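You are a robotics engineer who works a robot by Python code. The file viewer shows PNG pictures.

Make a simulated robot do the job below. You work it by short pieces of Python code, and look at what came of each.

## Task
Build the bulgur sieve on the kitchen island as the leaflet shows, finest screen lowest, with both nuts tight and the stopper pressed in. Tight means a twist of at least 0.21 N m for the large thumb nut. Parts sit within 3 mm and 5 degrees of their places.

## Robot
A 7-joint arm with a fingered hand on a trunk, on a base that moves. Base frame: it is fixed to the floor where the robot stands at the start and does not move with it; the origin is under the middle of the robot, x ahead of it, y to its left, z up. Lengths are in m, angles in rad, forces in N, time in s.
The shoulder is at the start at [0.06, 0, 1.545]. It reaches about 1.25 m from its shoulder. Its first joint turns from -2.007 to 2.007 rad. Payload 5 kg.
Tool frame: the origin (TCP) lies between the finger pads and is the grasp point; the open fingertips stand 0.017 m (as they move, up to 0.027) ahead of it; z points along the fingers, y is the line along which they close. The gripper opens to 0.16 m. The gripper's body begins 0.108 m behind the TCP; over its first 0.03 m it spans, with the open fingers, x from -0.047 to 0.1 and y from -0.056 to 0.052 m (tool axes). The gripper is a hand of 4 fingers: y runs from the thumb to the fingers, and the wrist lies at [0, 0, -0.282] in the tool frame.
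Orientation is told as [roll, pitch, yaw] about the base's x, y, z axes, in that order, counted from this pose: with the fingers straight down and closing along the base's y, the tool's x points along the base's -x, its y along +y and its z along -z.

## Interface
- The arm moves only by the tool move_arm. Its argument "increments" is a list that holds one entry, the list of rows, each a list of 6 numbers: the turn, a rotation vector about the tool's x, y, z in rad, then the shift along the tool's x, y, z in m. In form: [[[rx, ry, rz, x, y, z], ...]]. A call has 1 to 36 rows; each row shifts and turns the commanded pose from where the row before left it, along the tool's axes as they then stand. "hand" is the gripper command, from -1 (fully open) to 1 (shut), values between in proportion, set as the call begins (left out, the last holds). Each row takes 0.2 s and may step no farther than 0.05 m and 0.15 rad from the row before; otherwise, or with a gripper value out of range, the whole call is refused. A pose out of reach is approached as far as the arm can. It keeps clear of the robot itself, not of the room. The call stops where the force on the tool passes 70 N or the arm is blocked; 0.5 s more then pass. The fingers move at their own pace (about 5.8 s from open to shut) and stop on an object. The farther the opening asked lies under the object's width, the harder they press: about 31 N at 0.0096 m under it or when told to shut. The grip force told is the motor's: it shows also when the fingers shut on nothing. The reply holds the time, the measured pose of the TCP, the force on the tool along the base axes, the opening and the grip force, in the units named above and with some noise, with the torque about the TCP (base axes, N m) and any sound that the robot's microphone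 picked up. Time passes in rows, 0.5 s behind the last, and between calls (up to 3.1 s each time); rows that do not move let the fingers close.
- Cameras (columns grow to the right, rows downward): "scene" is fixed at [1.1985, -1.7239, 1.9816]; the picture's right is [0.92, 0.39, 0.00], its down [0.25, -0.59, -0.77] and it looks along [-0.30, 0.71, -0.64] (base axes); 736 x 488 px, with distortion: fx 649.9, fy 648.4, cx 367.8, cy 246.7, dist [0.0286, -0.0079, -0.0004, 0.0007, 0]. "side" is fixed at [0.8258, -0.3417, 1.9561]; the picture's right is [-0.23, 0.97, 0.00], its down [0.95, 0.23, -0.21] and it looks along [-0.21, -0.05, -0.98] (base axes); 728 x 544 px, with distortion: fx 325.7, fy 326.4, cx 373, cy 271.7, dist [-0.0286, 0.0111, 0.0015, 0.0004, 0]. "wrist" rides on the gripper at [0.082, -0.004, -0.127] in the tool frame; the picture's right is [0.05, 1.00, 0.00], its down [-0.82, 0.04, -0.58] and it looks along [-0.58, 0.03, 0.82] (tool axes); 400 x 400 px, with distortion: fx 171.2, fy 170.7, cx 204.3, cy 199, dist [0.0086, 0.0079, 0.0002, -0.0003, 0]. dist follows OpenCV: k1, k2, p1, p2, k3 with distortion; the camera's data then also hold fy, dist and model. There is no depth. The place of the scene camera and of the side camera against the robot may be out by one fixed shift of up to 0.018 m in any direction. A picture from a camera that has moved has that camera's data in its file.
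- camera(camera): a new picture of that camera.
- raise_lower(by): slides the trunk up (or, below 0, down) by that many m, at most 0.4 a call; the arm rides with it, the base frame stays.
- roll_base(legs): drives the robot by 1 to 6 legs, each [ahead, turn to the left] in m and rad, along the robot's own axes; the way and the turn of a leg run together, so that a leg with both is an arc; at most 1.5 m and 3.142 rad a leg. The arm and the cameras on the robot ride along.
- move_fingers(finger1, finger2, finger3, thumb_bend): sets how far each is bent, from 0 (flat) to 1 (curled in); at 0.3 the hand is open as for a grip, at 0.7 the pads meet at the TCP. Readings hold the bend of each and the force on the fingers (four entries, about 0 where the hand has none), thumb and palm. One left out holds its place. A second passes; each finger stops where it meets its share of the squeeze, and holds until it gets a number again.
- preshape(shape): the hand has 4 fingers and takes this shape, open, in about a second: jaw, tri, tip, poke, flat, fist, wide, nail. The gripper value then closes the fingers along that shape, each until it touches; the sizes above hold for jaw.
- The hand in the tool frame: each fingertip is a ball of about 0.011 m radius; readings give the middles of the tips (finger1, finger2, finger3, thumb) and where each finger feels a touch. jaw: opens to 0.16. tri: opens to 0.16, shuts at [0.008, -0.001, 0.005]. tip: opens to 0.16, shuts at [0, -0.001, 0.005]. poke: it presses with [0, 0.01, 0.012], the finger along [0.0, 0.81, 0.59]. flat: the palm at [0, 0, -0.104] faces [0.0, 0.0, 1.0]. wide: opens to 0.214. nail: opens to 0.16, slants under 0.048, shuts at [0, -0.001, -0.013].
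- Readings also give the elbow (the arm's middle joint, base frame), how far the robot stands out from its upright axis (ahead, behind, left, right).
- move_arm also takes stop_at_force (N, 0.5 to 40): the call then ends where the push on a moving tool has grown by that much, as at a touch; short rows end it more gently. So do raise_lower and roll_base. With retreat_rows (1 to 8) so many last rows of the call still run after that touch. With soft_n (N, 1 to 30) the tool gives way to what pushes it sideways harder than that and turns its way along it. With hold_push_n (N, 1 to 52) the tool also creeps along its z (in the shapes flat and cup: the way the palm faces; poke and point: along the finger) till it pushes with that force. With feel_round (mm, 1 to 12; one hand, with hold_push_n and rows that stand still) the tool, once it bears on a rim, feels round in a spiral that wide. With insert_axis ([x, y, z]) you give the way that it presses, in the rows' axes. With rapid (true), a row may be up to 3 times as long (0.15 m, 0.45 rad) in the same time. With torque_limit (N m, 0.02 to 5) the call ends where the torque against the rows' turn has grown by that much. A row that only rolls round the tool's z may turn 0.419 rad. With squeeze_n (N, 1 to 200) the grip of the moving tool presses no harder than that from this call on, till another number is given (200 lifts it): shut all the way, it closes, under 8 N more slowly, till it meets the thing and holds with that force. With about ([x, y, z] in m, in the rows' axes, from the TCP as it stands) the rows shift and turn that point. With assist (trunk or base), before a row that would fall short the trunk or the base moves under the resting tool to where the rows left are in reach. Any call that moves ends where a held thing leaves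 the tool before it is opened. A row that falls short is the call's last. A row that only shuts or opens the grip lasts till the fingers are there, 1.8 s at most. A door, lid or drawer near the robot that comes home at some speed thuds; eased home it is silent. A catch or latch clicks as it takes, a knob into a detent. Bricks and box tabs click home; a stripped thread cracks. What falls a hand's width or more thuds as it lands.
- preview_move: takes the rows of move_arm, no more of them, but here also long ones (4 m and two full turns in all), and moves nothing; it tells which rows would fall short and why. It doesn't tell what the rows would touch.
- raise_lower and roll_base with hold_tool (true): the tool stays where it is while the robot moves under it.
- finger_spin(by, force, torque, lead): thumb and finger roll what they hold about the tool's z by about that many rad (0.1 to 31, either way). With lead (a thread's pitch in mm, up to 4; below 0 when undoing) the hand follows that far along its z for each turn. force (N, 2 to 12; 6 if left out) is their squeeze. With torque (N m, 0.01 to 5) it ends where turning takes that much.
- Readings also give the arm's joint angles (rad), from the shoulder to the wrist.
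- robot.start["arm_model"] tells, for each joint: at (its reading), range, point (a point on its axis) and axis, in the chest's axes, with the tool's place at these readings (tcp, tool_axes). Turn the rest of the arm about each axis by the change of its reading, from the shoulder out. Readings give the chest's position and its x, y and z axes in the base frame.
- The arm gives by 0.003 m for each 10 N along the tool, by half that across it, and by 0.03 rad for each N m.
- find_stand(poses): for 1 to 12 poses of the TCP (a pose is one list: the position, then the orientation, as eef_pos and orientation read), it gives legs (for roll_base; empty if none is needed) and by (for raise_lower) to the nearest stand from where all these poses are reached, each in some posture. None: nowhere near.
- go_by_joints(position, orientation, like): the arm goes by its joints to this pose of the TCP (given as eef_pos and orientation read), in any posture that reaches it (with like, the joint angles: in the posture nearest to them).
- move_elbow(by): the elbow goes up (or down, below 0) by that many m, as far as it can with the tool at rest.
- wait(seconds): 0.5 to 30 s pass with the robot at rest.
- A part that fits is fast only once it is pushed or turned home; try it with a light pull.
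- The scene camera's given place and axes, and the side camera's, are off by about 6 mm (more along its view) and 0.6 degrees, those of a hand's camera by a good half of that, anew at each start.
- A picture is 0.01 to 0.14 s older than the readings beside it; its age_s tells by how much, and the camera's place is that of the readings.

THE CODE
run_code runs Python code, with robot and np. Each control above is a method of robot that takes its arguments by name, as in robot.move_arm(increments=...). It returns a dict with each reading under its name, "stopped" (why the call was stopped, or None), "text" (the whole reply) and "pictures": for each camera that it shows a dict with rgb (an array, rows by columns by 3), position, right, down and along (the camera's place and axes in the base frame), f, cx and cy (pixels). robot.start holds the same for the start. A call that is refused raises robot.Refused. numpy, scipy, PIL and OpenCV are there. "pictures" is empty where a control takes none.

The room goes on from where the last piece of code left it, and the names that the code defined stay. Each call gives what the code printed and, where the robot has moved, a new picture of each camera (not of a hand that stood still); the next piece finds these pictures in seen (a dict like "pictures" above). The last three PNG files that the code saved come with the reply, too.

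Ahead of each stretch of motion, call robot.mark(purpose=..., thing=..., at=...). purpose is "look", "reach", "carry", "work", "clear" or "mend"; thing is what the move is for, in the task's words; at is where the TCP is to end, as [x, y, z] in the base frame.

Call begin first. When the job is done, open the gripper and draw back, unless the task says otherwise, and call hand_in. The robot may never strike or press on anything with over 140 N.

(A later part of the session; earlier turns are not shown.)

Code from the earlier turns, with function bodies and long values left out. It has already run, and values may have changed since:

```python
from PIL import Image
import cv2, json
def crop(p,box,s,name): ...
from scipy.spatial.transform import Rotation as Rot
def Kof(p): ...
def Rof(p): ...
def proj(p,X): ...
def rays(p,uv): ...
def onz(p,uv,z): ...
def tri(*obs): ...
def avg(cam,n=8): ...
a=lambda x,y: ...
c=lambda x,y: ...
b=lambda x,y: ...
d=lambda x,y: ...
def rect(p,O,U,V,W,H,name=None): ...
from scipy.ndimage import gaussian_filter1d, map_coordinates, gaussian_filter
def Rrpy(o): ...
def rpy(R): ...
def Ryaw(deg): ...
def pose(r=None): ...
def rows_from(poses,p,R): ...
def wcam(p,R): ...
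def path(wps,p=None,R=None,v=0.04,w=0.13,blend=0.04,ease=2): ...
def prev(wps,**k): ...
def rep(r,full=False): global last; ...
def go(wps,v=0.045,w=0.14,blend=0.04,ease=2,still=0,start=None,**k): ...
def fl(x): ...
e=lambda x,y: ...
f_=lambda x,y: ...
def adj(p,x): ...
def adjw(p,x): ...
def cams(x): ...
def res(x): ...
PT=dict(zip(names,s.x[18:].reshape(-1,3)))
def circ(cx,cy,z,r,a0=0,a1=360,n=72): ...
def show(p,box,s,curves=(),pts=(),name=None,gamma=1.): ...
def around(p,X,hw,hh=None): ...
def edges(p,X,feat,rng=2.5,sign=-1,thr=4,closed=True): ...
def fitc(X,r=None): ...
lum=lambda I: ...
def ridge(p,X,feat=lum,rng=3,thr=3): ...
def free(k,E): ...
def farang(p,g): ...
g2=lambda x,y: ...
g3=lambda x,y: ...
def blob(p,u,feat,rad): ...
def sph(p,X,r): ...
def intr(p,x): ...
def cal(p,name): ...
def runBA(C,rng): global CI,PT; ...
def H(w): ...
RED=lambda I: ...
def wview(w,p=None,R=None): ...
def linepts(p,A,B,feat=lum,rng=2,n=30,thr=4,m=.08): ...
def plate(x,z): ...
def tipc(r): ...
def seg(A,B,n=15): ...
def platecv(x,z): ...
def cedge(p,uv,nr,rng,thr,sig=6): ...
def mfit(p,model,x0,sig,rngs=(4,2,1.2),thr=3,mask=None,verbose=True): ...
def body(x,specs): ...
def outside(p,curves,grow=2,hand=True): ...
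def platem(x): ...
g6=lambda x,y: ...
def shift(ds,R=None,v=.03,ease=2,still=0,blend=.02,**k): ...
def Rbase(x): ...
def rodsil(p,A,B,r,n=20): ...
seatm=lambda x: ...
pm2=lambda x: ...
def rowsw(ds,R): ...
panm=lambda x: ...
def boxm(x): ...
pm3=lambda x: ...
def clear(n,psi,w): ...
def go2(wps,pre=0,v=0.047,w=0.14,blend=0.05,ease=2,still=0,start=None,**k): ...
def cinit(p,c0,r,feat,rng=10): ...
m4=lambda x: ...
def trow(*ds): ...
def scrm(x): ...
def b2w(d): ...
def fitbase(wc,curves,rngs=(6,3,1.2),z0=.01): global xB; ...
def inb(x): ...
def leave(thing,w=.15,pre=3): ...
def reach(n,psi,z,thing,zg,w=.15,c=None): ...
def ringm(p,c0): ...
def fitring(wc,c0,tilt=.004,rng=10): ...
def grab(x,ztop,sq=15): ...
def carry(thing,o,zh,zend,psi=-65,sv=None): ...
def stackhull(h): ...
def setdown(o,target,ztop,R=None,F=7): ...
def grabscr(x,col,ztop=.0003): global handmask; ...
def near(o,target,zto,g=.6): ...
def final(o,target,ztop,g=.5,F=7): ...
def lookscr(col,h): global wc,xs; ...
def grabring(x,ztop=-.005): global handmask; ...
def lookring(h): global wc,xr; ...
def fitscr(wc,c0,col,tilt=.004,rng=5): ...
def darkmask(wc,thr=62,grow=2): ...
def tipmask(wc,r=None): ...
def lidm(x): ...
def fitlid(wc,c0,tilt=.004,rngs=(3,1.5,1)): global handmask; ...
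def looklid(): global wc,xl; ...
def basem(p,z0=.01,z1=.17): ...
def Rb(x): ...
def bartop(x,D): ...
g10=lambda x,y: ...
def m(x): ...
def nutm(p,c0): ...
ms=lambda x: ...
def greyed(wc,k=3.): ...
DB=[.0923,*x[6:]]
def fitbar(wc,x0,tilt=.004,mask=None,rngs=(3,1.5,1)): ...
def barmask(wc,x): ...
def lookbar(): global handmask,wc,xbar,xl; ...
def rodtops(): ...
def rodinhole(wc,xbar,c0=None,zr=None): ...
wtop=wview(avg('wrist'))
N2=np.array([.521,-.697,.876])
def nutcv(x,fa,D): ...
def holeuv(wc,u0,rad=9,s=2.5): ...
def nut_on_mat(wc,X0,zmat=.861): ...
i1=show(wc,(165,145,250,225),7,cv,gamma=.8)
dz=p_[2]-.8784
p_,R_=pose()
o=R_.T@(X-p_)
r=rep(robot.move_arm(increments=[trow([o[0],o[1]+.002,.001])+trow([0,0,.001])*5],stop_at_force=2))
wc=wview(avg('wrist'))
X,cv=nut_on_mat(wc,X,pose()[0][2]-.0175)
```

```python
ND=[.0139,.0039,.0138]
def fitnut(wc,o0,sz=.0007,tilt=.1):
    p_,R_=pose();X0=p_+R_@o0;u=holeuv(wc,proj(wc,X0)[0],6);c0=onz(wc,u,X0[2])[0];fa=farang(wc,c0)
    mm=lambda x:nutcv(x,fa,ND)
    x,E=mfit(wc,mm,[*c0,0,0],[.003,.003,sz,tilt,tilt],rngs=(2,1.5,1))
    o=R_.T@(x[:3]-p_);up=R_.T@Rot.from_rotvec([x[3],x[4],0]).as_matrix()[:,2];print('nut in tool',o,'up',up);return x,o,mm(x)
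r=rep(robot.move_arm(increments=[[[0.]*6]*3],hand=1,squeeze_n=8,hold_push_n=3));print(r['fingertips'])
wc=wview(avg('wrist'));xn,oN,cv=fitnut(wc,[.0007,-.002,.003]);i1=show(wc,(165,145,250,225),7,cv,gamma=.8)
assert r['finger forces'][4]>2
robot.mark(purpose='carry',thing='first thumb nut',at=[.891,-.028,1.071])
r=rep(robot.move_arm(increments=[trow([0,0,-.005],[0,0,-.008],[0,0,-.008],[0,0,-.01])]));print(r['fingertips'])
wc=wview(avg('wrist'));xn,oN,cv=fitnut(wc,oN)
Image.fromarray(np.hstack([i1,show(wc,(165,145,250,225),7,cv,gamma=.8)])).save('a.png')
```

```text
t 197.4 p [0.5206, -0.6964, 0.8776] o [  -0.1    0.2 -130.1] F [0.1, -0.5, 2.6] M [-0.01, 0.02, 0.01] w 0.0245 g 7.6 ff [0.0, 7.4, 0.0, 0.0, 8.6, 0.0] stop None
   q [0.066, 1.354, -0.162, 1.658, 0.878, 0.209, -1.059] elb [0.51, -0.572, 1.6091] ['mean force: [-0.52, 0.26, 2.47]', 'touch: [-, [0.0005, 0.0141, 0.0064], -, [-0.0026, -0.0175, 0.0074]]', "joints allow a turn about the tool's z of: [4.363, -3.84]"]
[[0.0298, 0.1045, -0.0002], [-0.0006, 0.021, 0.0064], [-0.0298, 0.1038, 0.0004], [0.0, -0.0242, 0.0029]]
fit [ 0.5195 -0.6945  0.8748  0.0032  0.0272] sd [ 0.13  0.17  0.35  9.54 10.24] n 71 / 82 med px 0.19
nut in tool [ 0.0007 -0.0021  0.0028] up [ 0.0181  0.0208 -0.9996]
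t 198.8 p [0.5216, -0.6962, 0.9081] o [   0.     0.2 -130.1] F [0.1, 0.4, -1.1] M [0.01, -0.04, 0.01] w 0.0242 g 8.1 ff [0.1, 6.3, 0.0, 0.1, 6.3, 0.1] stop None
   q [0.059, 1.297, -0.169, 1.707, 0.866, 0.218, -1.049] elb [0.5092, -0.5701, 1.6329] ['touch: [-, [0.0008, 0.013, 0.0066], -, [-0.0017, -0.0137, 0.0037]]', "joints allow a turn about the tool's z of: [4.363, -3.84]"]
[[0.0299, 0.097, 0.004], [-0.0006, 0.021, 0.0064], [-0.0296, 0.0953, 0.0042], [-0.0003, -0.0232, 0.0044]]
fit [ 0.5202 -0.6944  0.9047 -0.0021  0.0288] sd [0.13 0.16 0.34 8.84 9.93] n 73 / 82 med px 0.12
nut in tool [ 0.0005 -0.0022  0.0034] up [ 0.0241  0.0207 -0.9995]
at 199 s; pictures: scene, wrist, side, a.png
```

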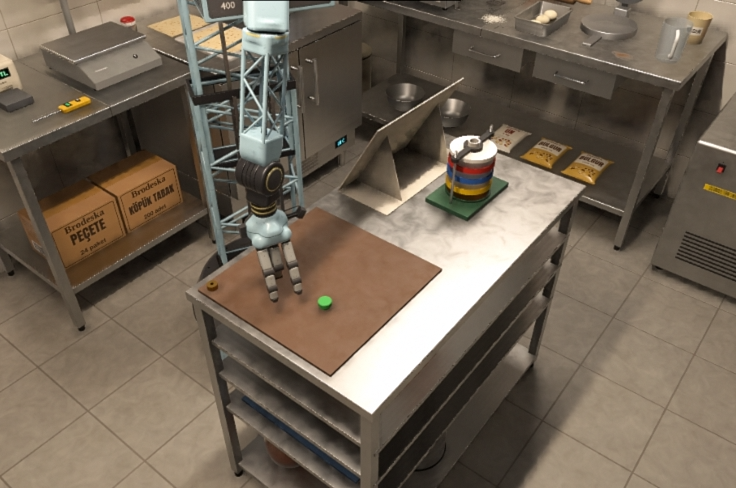

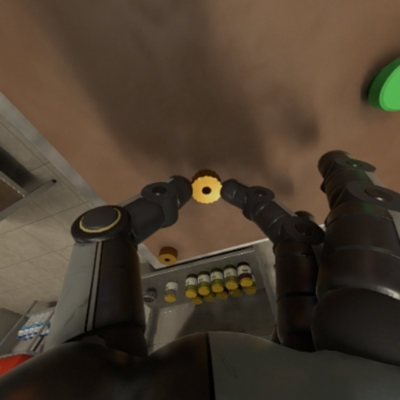

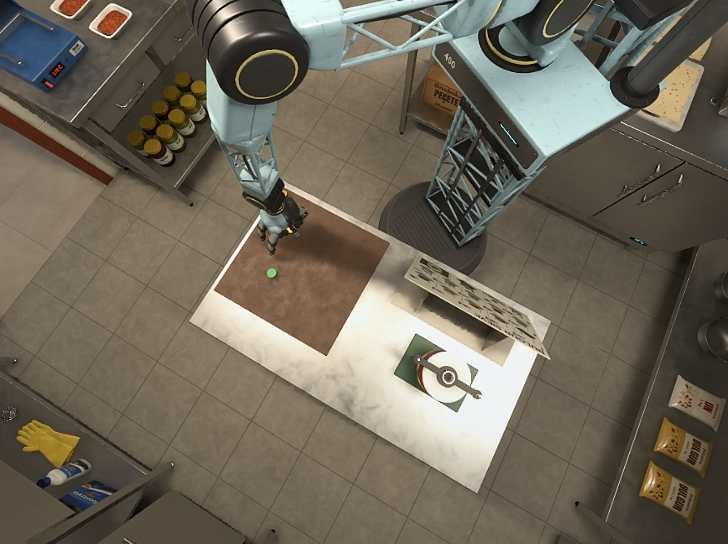

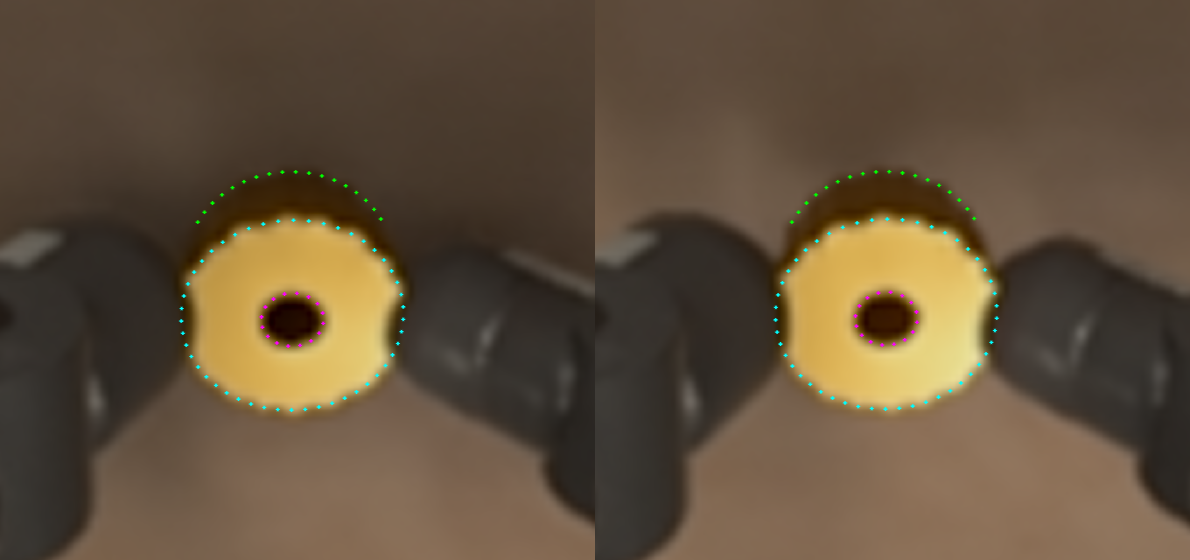

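```python
ROD2=np.array([.8902,-.0275,1.054]);ROD1=ROD2-b2w([.1846,0,0])
def carrynut(rod,psi=-107,zh=1.097):
    p_,R_=pose();Rg=Ryaw(psi);t_=rod-Rg@[oN[0],oN[1],0]
    return go2([(p_+[.005,.005,.04],R_),([.80,-.36,1.11],Rg),([t_[0],t_[1],1.125],Rg),([t_[0],t_[1],zh],Rg)],ease=3,blend=.03,v=.04)
r=carrynut(ROD2)
wc=wview(avg('wrist',12));xn,oN,cv=fitnut(wc,oN)
_=show(wc,(130,120,290,290),6.5,cv+[circ(*ROD2,.004,n=12)],name='a.png',gamma=.8)
```

```text
t 204.5 p [0.8928, -0.0288, 1.0958] o [   0.    -0.1 -107.1] F [-0.8, 0.4, -0.5] M [-0.01, -0.02, 0.0] w 0.0242 g 8.2 ff [0.0, 6.3, 0.1, 0.0, 6.3, 0.1] stop None
   q [-1.347, 1.114, -0.482, 1.576, 0.756, 0.646, -0.016] elb [0.5992, 0.0372, 1.7268] ['touch: [-, [0.0015, 0.0133, 0.0058], -, [-0.0012, -0.0134, 0.004]]', "joints allow a turn about the tool's z of: [3.316, -4.189]"]
fit [ 0.8908 -0.0276  1.0927 -0.0163  0.0334] sd [ 0.08  0.21  0.36  8.53 12.12] n 70 / 82 med px 0.2
nut in tool [ 0.0005 -0.0023  0.0031] up [ 0.0234  0.0271 -0.9994]
at 204 s; pictures: scene, wrist, side, a.png
```

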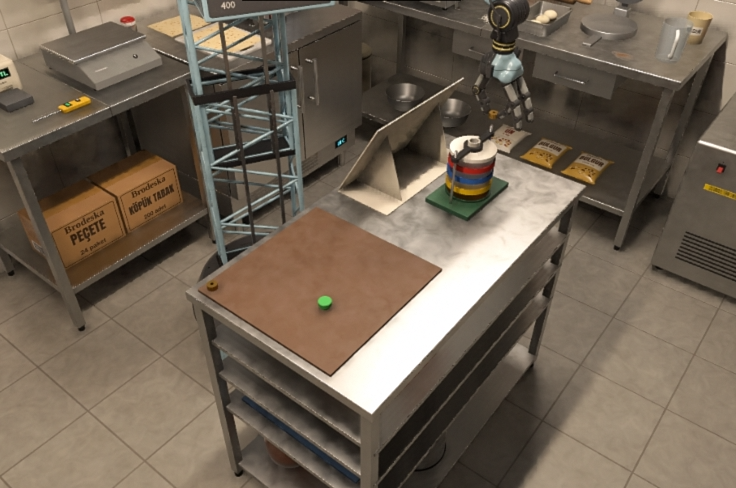

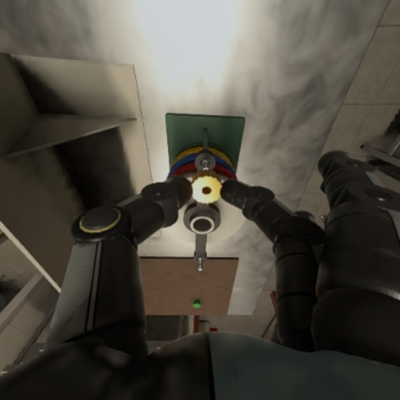

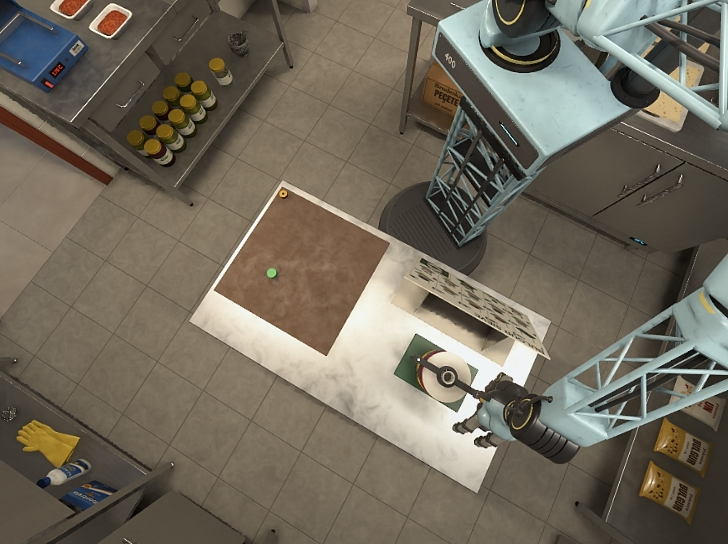

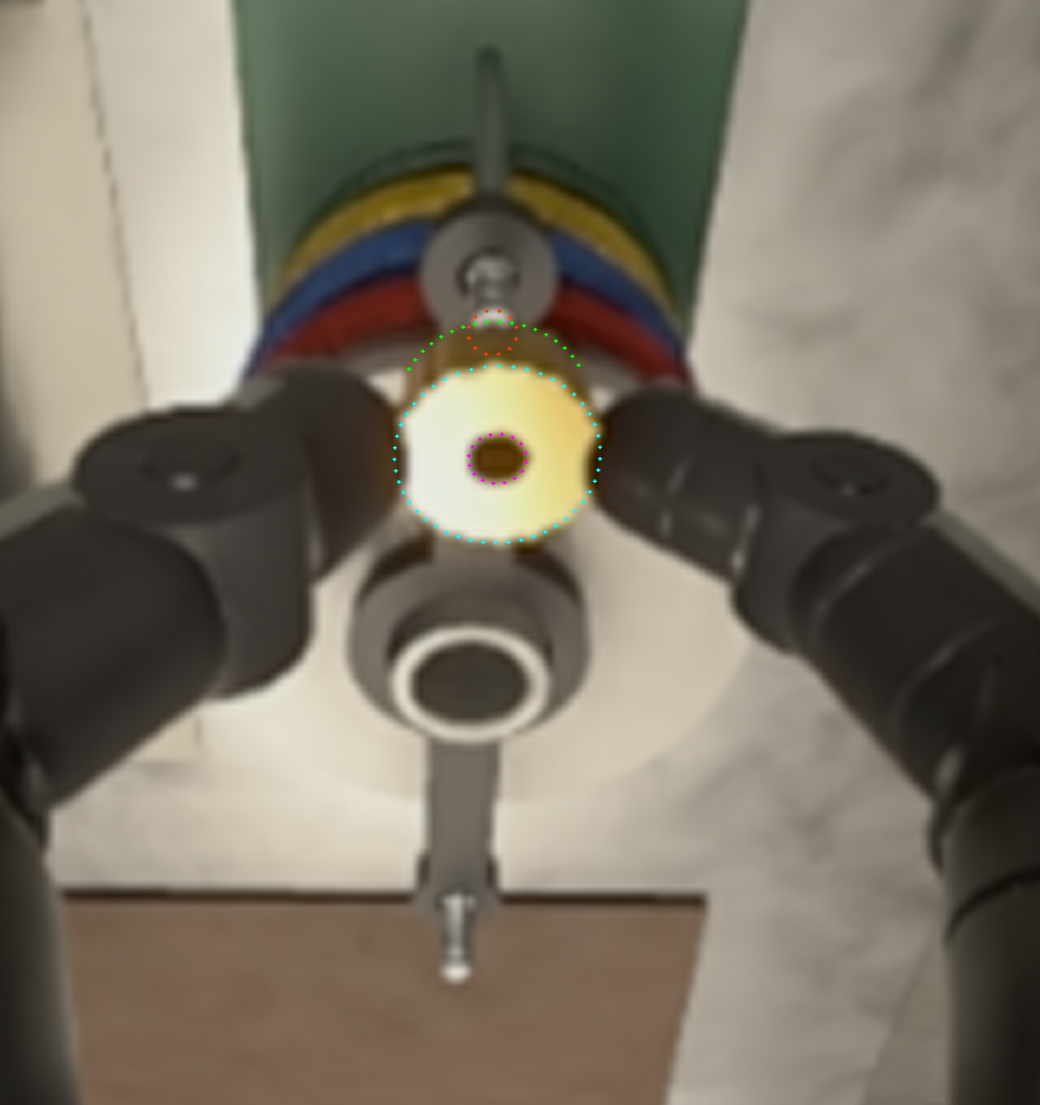

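```python
def asm(x,A,rodvis=(1,-1)):
    # A: H, bar(u,v,h,yaw), neck(u,v,h), lid h
    Rm=Rbase(x);Q=np.array([[i*.115,j*.0749,0] for i,j in[(-1,1),(-1,-1),(1,-1),(1,1)]])
    cs=[seg(Q[i],Q[(i+1)%4],50)[1:-1] for i in range(4)]
    bt=bartop(np.r_[A[1:5],0,0],DB);cs+=bt[:2]+bt[3:5]+bt[7:]
    cs+=[circ(A[5],A[6],A[7],.0130,n=30),circ(A[5],A[6],A[7],.0170,n=30)]
    cs+=[circ(s*.0923,0,A[0],.0033,n=12) for s in rodvis]
    return [c_@Rm.T+x[:3] for c_ in cs]
def asmfit(wc,model,x0,sig,occ,rngs=(3,1.5,1),hm=None):
    nb=4*48;hm=np.zeros((400,400),np.uint8) if hm is None else hm.copy()
    for cs in occ: cv2.fillConvexPoly(hm,cv2.convexHull(proj(wc,cs).round().astype(np.int32)),1)
    hs=hm.copy();Rm=Rbase(x0)
    for cs in([circ(0,0,0,.069),circ(0,0,.15,.069)],[circ(s*.0923,0,z,.012) for s in(1,-1) for z in(.149,.161)]):
        cv2.fillConvexPoly(hs,cv2.convexHull(proj(wc,np.vstack(cs)@Rm.T+x0[:3]).round().astype(np.int32)),1)
    hm=cv2.dilate(hm,np.ones((3,3),np.uint8));hs=cv2.dilate(hs,np.ones((7,7),np.uint8))
    def mk(E):
        i,j=np.clip(E[:,1].round().astype(int),0,399),np.clip(E[:,0].round().astype(int),0,399);return np.where(np.arange(len(E))<nb,hs[i,j],hm[i,j])==0
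    return mfit(wc,model,x0,sig,rngs=rngs,mask=mk)
wnut=wc;hmN=tipmask(wc)
A0=np.array([.183,0,0,.161,0,0,0,.172])
x,E=asmfit(wtop,lambda x:asm(x,x[6:]),np.r_[.8635,-.1155,.871,1.275,0,0,A0],[.004]*3+[.01,.005,.005]+[.002,.001,.001,.002,.006,.001,.001,.002],[])
AS=x[6:].copy();i1=show(wtop,(130,20,280,260),4.5,[np.vstack(asm(x,AS))],gamma=.8)
def nuthull(xn): return np.vstack(body(xn,[(.0145,0),(.0145,-.014)]))
x2,E=asmfit(wc,lambda x:asm(x,x[6:],(-1,)),np.r_[.8635,-.1155,.871,1.275,0,0,AS],[.004]*3+[.01,.005,.005]+[.002,.001,.001,.002,.006,.001,.001,.002],[nuthull(xn)],hm=hmN)
def looknut(s,AA=None,fit=True):
    global wc,xn,oN,xA,cvn
    wc=wview(avg('wrist',12));xn,oN,cvn=fitnut(wc,oN)
    xA,E=asmfit(wc,lambda x:asm(x,AS,(-s,)),np.r_[.8635,-.1155,.871,1.275,0,0],[.004]*3+[.01,.005,.005],[nuthull(xn)]+OCC,hm=tipmask(wc))
    rod=xA[:3]+Rbase(xA)@[s*.0923,0,AS[0]];nb=xn[:3]-[0,0,.0138];d=Rbase(xA).T@(nb-rod);print('nut bottom - rod top (u,v,h) mm',(d*1000).round(2));return d
OCC=[]
d=looknut(1)
Image.fromarray(np.hstack([i1,show(wc,(130,60,280,300),4.5,[np.vstack(asm(xA,AS))],gamma=.8)])).save('a.png')
```

```text
fit [ 0.8611 -0.1152  0.8704  1.2748  0.002   0.0056  0.1821 -0.0005  0.0006  0.1606 -0.0007  0.0014  0.0002  0.1734] sd [0.1  0.07 0.37 0.77 0.55 0.57 0.43 0.08 0.09 0.4  0.95 0.22 0.1  0.55] n 260 / 406 med px 0.11
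fit [ 0.8628 -0.1134  0.8687  1.275   0.0075  0.0021  0.184  -0.0014  0.0004  0.1617 -0.0021  0.0013  0.      0.1744] sd [0.13 0.11 0.46 1.62 2.42 1.82 0.45 0.55 0.23 0.59 1.9  0.68 0.26 0.72] n 247 / 394 med px 0.11
fit [ 0.8908 -0.0276  1.0928 -0.0135  0.0302] sd [ 0.08  0.21  0.36  8.4  11.91] n 70 / 82 med px 0.18
nut in tool [ 0.0006 -0.0022  0.003 ] up [ 0.0198  0.0249 -0.9995]
fit [ 0.8628 -0.1132  0.8694  1.274   0.0127  0.002 ] sd [0.11 0.09 0.17 0.85 0.84 0.73] n 246 / 394 med px 0.11
nut bottom - rod top (u,v,h) mm [ 0.24 -0.6  26.45]
at 204 s; pictures: a.png
```

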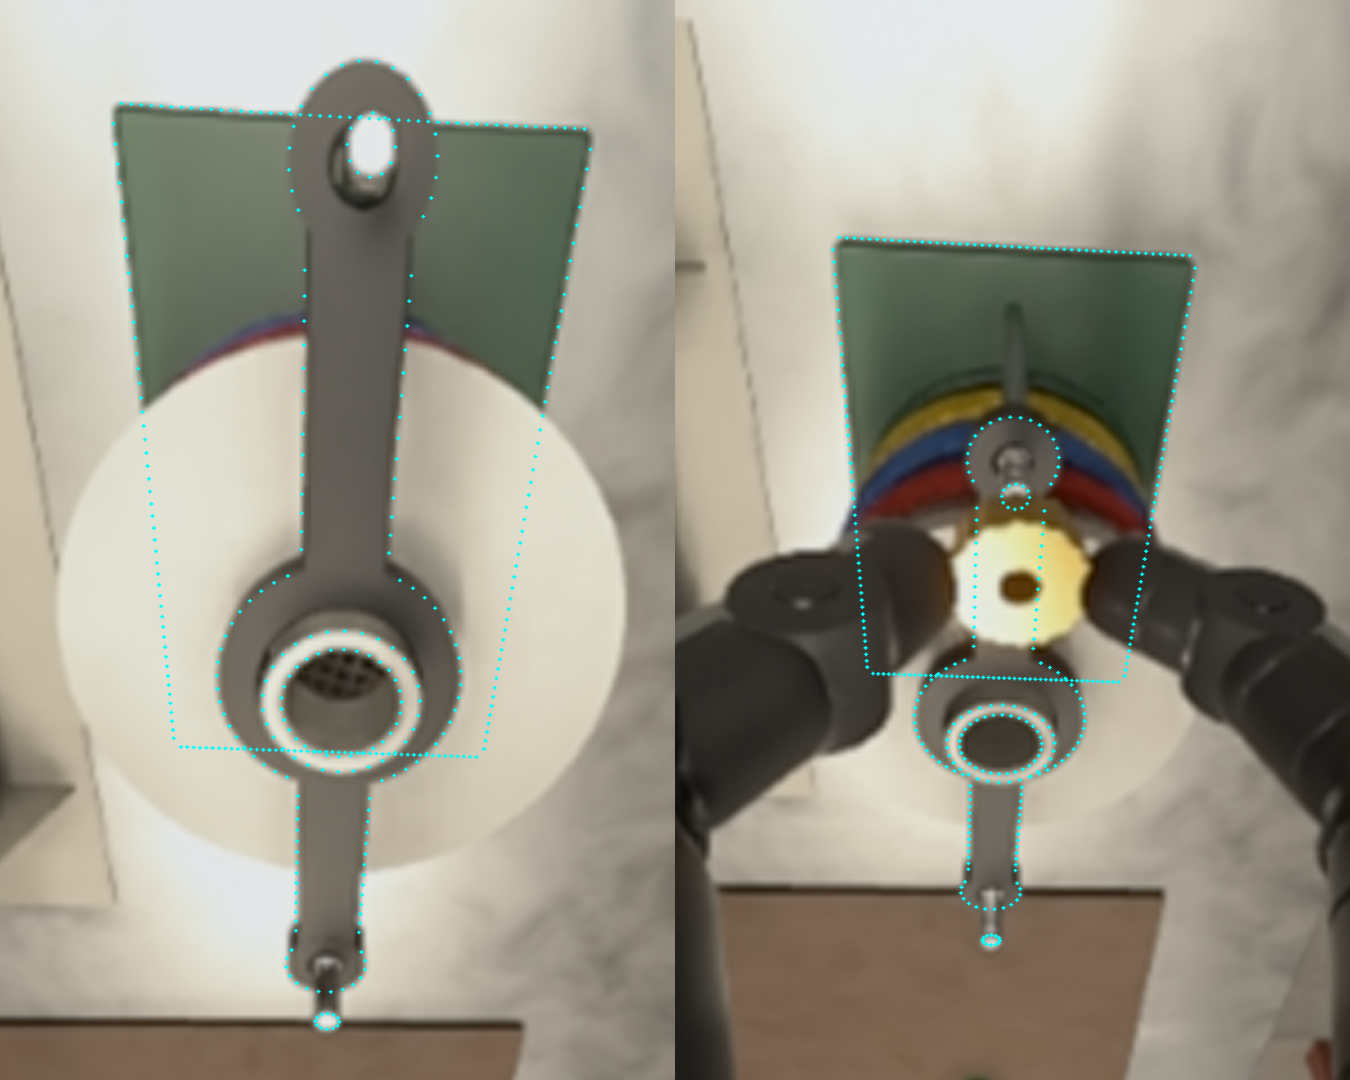

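```python
AS=(AS*2+x2[6:])/3
R_=pose()[1]
r=rep(robot.move_arm(increments=[rowsw([b2w([-d[0],-d[1],-.008]),[0,0,-.009],[0,0,-.005]],R_)]));d=looknut(1)
sc7=cal(avg('scene'),'scene')
Image.fromarray(np.hstack([show(wc,(165,135,250,235),7,[circ(.0923,0,h,.004,n=10)@Rbase(xA).T+xA[:3] for h in(.161,.183)],gamma=.7),show(sc7,around(sc7,PT['rod2t'],25,25),14,gamma=.7)])).save('a.png')
```

```text
t 205.4 p [0.8907, -0.0288, 1.0741] o [   0.    -0.2 -107.1] F [-0.7, 0.5, -0.6] M [-0.03, 0.01, -0.02] w 0.0242 g 8.0 ff [0.0, 6.3, 0.0, 0.1, 6.2, 0.1] stop None
   q [-1.335, 1.145, -0.461, 1.562, 0.763, 0.621, -0.019] elb [0.6017, 0.0345, 1.7107] ['touch: [-, [0.0009, 0.0127, 0.0052], -, [-0.0019, -0.014, 0.0043]]', "joints allow a turn about the tool's z of: [3.316, -4.189]"]
fit [ 0.8889 -0.0273  1.0715 -0.005   0.0258] sd [ 0.08  0.2   0.36  7.96 10.64] n 68 / 82 med px 0.11
nut in tool [ 0.0009 -0.0022  0.0026] up [ 0.0084  0.0232 -0.9997]
fit [ 0.8617 -0.113   0.871   1.2749  0.009   0.0031] sd [0.1  0.08 0.13 0.81 0.75 0.66] n 251 / 394 med px 0.12
nut bottom - rod top (u,v,h) mm [-0.98  0.06  3.28]
at 205 s; pictures: scene, wrist, side, a.png
```

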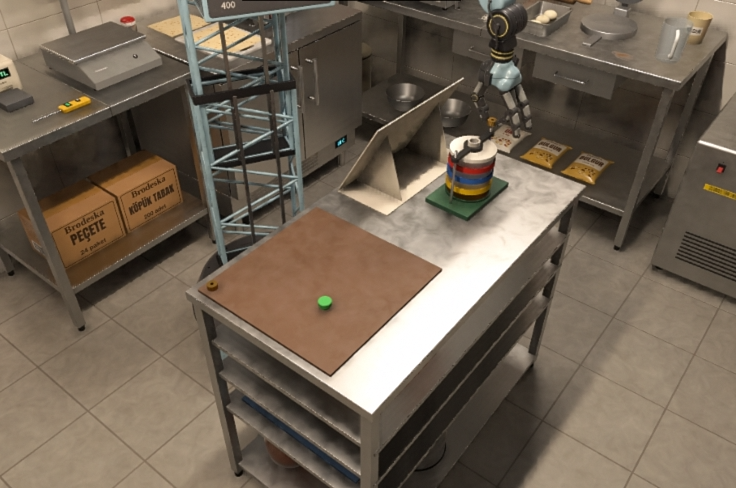

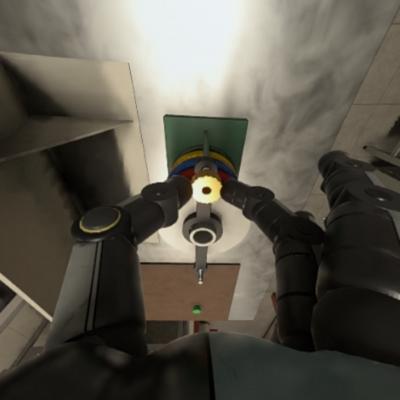

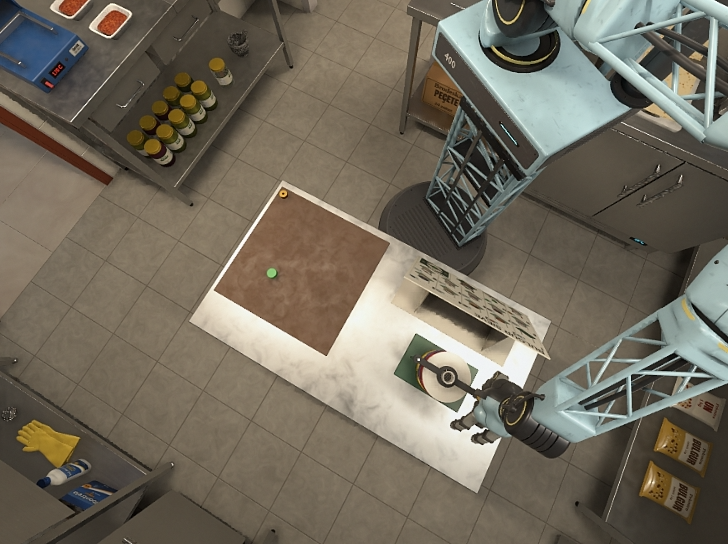

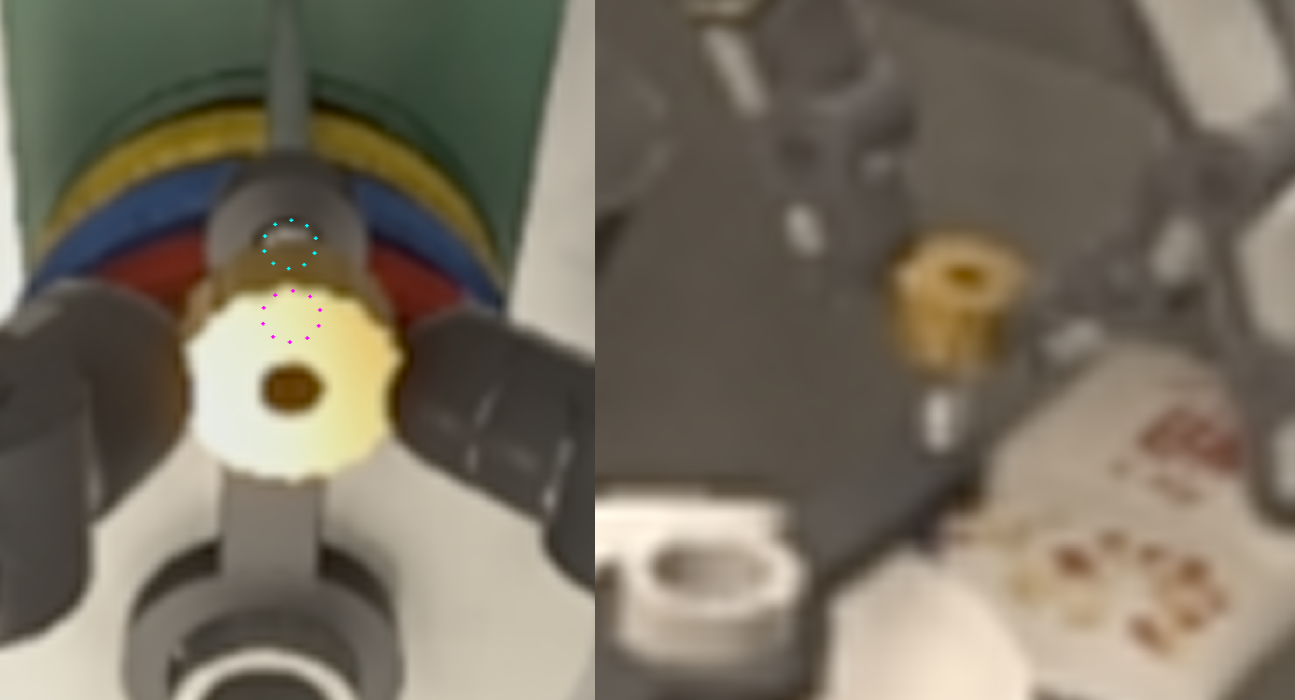

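```python
oN=np.array([.0005,-.0022,.0037])
r=rep(robot.move_arm(increments=[rowsw([b2w([.0013,0,-.0013])],R_)]));d=looknut(1)
assert np.abs(d[:2]).max()<.002
r=rep(robot.move_arm(increments=[rowsw([b2w([-d[0],-d[1],-.0005])]+[[0,0,-.0008]]*8+[[0,0,0]]*2,R_)],stop_at_force=3));print(r['fingertips'])
oN=np.array([.0005,-.0022,.0035]);d=looknut(1)
sc7=cal(avg('scene'),'scene')
Image.fromarray(np.hstack([show(wc,(165,135,250,235),7,cvn,gamma=.7),show(sc7,around(sc7,PT['rod2t'],25,25),14,gamma=.7)])).save('a.png')
```

```text
t 206.0 p [0.893, -0.0273, 1.0717] o [   0.1   -0.1 -107.1] F [0.0, -0.1, -0.2] M [-0.04, 0.02, 0.0] w 0.0242 g 8.0 ff [0.0, 6.2, 0.0, 0.0, 6.2, 0.1] stop None
   q [-1.335, 1.148, -0.459, 1.559, 0.763, 0.621, -0.017] elb [0.6041, 0.0361, 1.7079] ['touch: [-, [0.0006, 0.0133, 0.0066], -, [-0.0018, -0.0145, 0.0041]]', "joints allow a turn about the tool's z of: [3.316, -4.189]"]
fit [ 0.8911 -0.0259  1.069  -0.0032  0.0286] sd [ 0.08  0.2   0.35  7.94 10.99] n 70 / 82 med px 0.11
nut in tool [ 0.0008 -0.0022  0.0027] up [ 0.0095  0.0284 -0.9996]
fit [ 0.8638 -0.1129  0.8698  1.2755  0.0102  0.0002] sd [0.1  0.09 0.14 0.91 0.81 0.71] n 241 / 394 med px 0.19
nut bottom - rod top (u,v,h) mm [ 0.7  -0.29  1.78]
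t 208.4 p [0.894, -0.0282, 1.0628] o [   0.    -0.1 -107.1] F [-1.5, 0.0, -0.6] M [0.0, -0.01, -0.01] w 0.0241 g 8.3 ff [0.0, 6.1, 0.0, 0.0, 7.1, 0.1] stop None
   q [-1.328, 1.162, -0.454, 1.548, 0.763, 0.616, -0.017] elb [0.6052, 0.0339, 1.7047] ['mean force: [-2.01, -0.2, -0.08]', 'touch: [-, [0.0004, 0.0134, 0.0062], -, [-0.0022, -0.0141, 0.0028]]', "joints allow a turn about the tool's z of: [3.316, -4.189]"]
[[0.0299, 0.097, 0.004], [-0.0006, 0.021, 0.0064], [-0.0296, 0.0953, 0.0042], [0.0001, -0.0255, 0.0046]]
fit [ 0.8919 -0.0269  1.0599 -0.0518  0.0654] sd [ 0.08  0.2   0.36  8.49 12.05] n 70 / 82 med px 0.18
nut in tool [ 0.0007 -0.0024  0.0029] up [ 0.0667  0.0473 -0.9967]
fit [ 0.8638 -0.113   0.8695  1.2766  0.0083  0.0015] sd [0.1  0.08 0.14 0.95 0.96 0.72] n 240 / 394 med px 0.18
nut bottom - rod top (u,v,h) mm [-0.44 -1.25 -6.77]
at 208 s; pictures: scene, wrist, side, a.png
```

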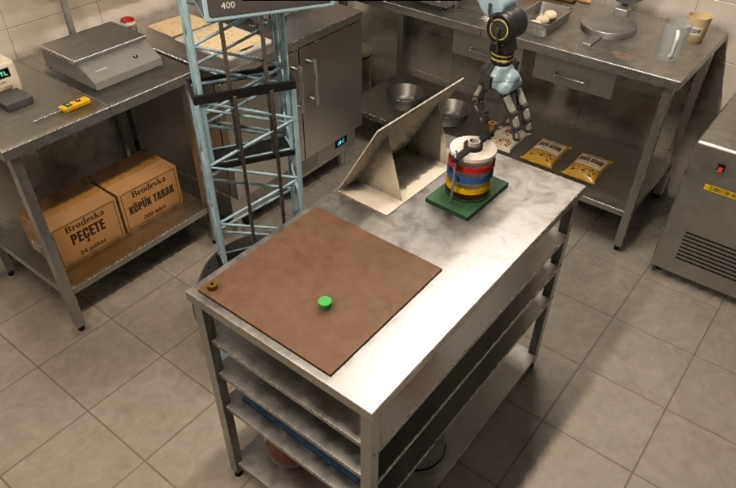

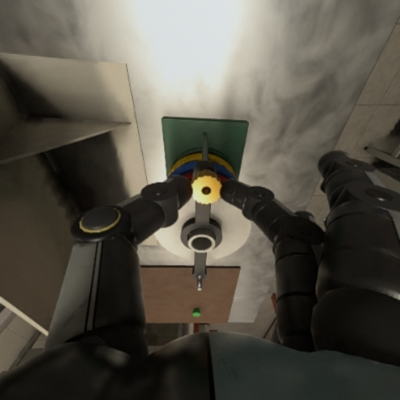

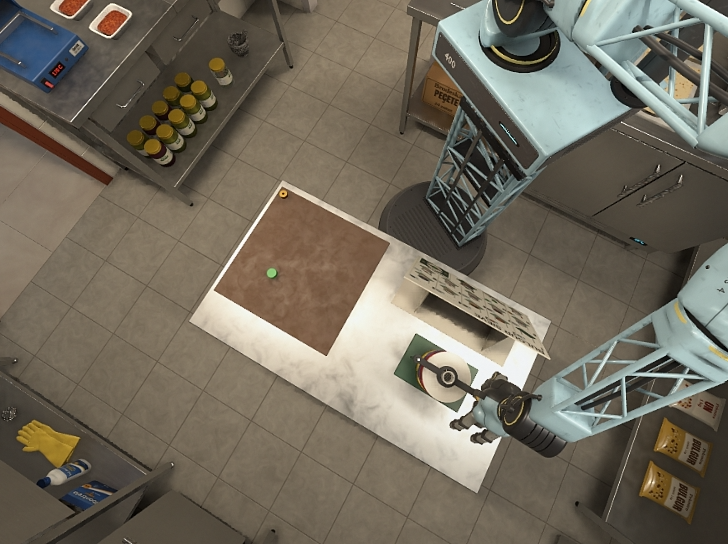

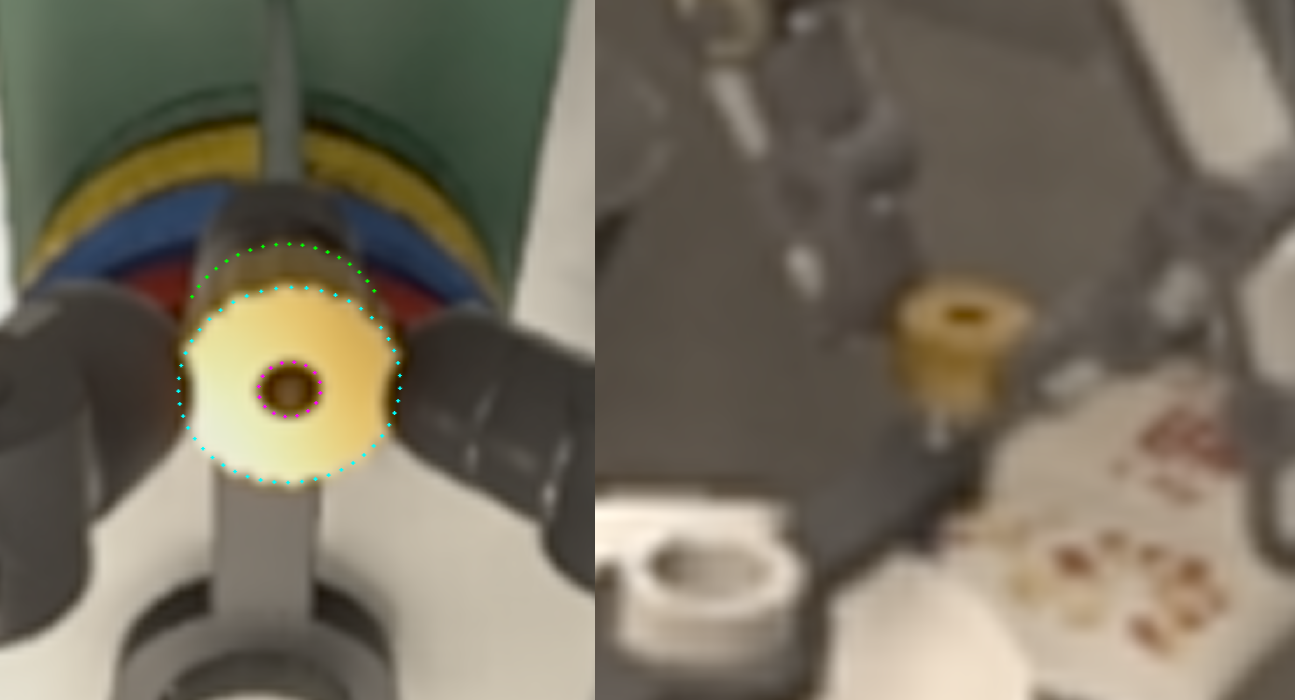

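```python
r=rep(robot.move_arm(increments=[rowsw([b2w([.0001,.0011,-.0006])]+[[0,0,-.0013]]*11+[[0,0,0]]*2,R_)],stop_at_force=3.5));print(r['fingertips'])
oN=np.array([.0005,-.0022,.0035]);d=looknut(1)
sc7=cal(avg('scene'),'scene')
Image.fromarray(np.hstack([show(wc,(165,135,250,235),7,cvn,gamma=.7),show(sc7,around(sc7,PT['rod2t'],25,25),14,gamma=.7)])).save('a.png')
```

```text
t 211.2 p [0.8923, -0.0287, 1.0529] o [   0.1   -0.1 -107.1] F [2.7, -2.7, -1.7] M [-0.03, -0.02, 0.0] w 0.0251 g 8.2 ff [0.0, 8.2, 0.1, 0.0, 5.3, 0.1] stop stopped in row 11: the force on the tool changed by as much as was asked; the commanded pose now lies on the row's line, as far along as the tool got
   q [-1.323, 1.175, -0.442, 1.545, 0.766, 0.6, -0.019] elb [0.6106, 0.032, 1.6994] ['touch: [-, [0.0012, 0.0131, 0.0067], -, [-0.0009, -0.0138, 0.0042]]', "joints allow a turn about the tool's z of: [3.316, -4.189]", "stopped in row 11: the force on the tool changed by as much as was asked; the commanded pose now lies on the row's line, as far along as the tool got"]
[[0.0295, 0.0943, 0.0036], [-0.0006, 0.021, 0.0064], [-0.0296, 0.0953, 0.0042], [-0.0005, -0.0239, 0.0036]]
fit [ 0.8904 -0.028   1.0503 -0.0024  0.0059] sd [ 0.08  0.2   0.36  7.77 10.93] n 67 / 82 med px 0.18
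nut in tool [ 0.0001 -0.002   0.0026] up [ 0.0021  0.0069 -1.    ]
fit [ 0.8635 -0.1135  0.8704  1.2758  0.0064  0.0023] sd [0.1  0.08 0.13 0.93 0.96 0.71] n 237 / 394 med px 0.13
nut bottom - rod top (u,v,h) mm [ -1.78  -0.29 -17.12]
at 211 s; pictures: scene, wrist, side, a.png
```

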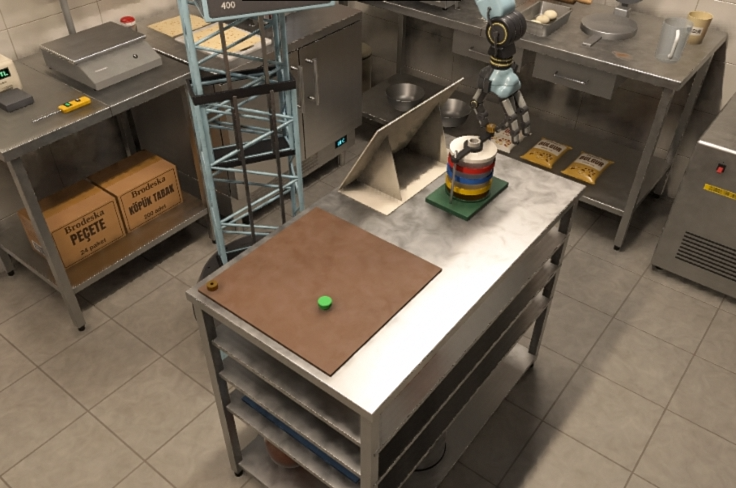

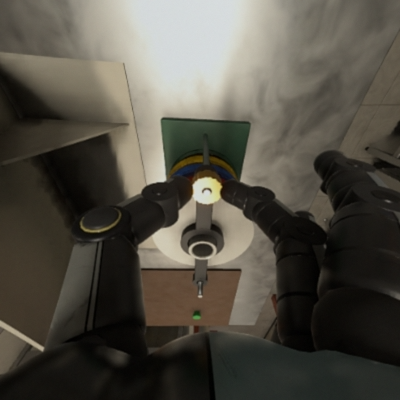

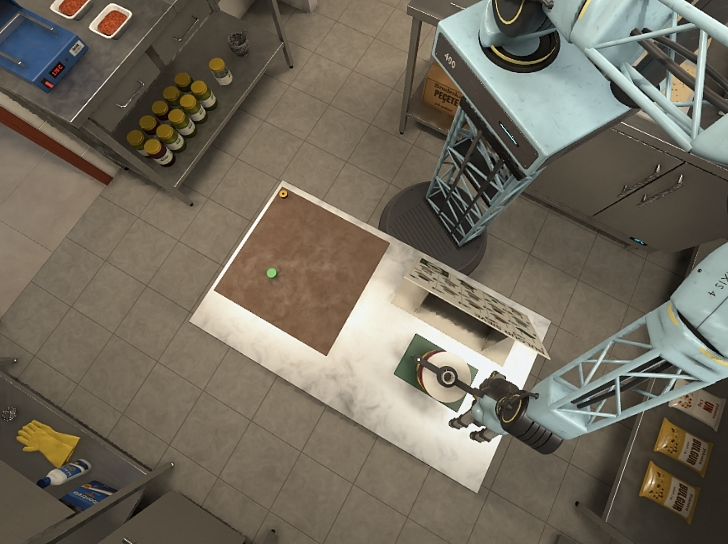

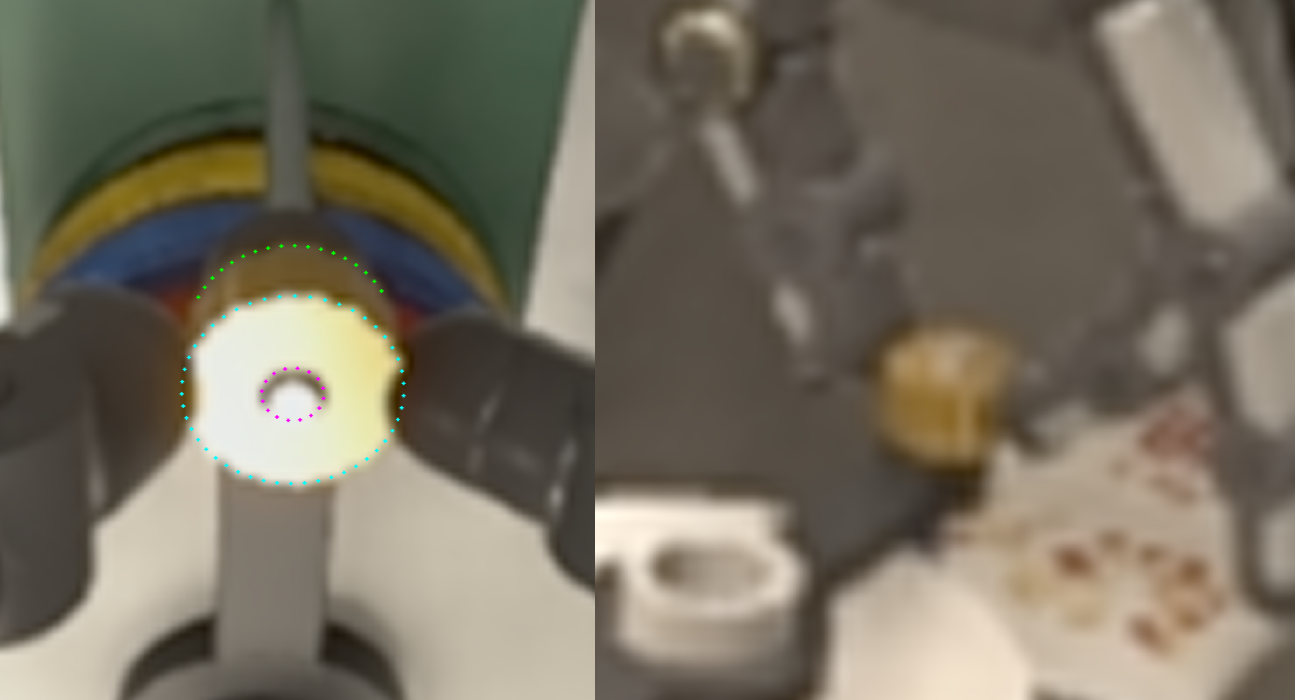

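```python
robot.mark(purpose='work',thing='first thumb nut',at=[.8925,-.029,1.049])
r=rep(robot.finger_spin(by=6.28,force=6,torque=.12,lead=1.25),True)
oN=np.array([.0003,-.0021,.0033]);d=looknut(1)
sc7=cal(avg('scene'),'scene')
Image.fromarray(np.hstack([show(wc,(165,135,250,235),7,cvn,gamma=1.2),show(sc7,around(sc7,PT['rod2t'],25,25),14,gamma=.7)])).save('a.png')
```

```text
clock: 237.1
eef_pos: [0.8924, -0.0286, 1.0527]
orientation: [0.012, 0.003, 2.316]
force: [-0.5, 0.2, 0.0]
mean force: [-0.06, -0.04, 0.92]
moment: [-0.07, 0.03, -0.03]
grip_width: 0.0312
grasp_force: 0.1
shape: tip
bend: [0.26, 0.62, 0.27, 0.62]
finger forces: [0.8, 0.0, 0.1, 0.1, 0.0, 0.1]
fingertips: [[0.0305, 0.0957, 0.0028], [0.0005, 0.0267, 0.0063], [-0.0296, 0.0953, 0.0042], [0.0008, -0.0277, 0.0045]]
touch: [[0.0335, 0.0915, 0.0139], -, -, -]
joint angles: [-1.351, 1.192, -0.483, 1.532, 0.803, 0.635, 2.065]
elbow: [0.6069, 0.0446, 1.6871]
trunk travel left (down, up): [-0.896, 0.094]
robot x, y, heading: [0.1485, -0.1496, -0.787]
stands out: [0.545, 0.31, 0.696, 0.35]
chest position: [0.148, -0.1483, 1.5398]
chest axes: [[0.7042, -0.71, -0.0001], [0.71, 0.7042, -0.0002], [0.0002, 0.0001, 1.0]]
fingers rolled: 6.283
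strokes: 5
fit [ 0.8937 -0.0275  1.0484 -0.0182 -0.0146] sd [ 0.16  0.14  0.35 10.21 10.33] n 71 / 82 med px 0.18
nut in tool [ 0.0001 -0.0017  0.0042] up [-0.0203  0.0104 -0.9997]
fit [ 0.8652 -0.115   0.871   1.2772  0.0047  0.0039] sd [0.12 0.07 0.19 1.79 0.51 1.05] n 108 / 394 med px 0.11
nut bottom - rod top (u,v,h) mm [  0.23  -1.15 -19.36]
at 237 s; pictures: scene, wrist, side, a.png
```

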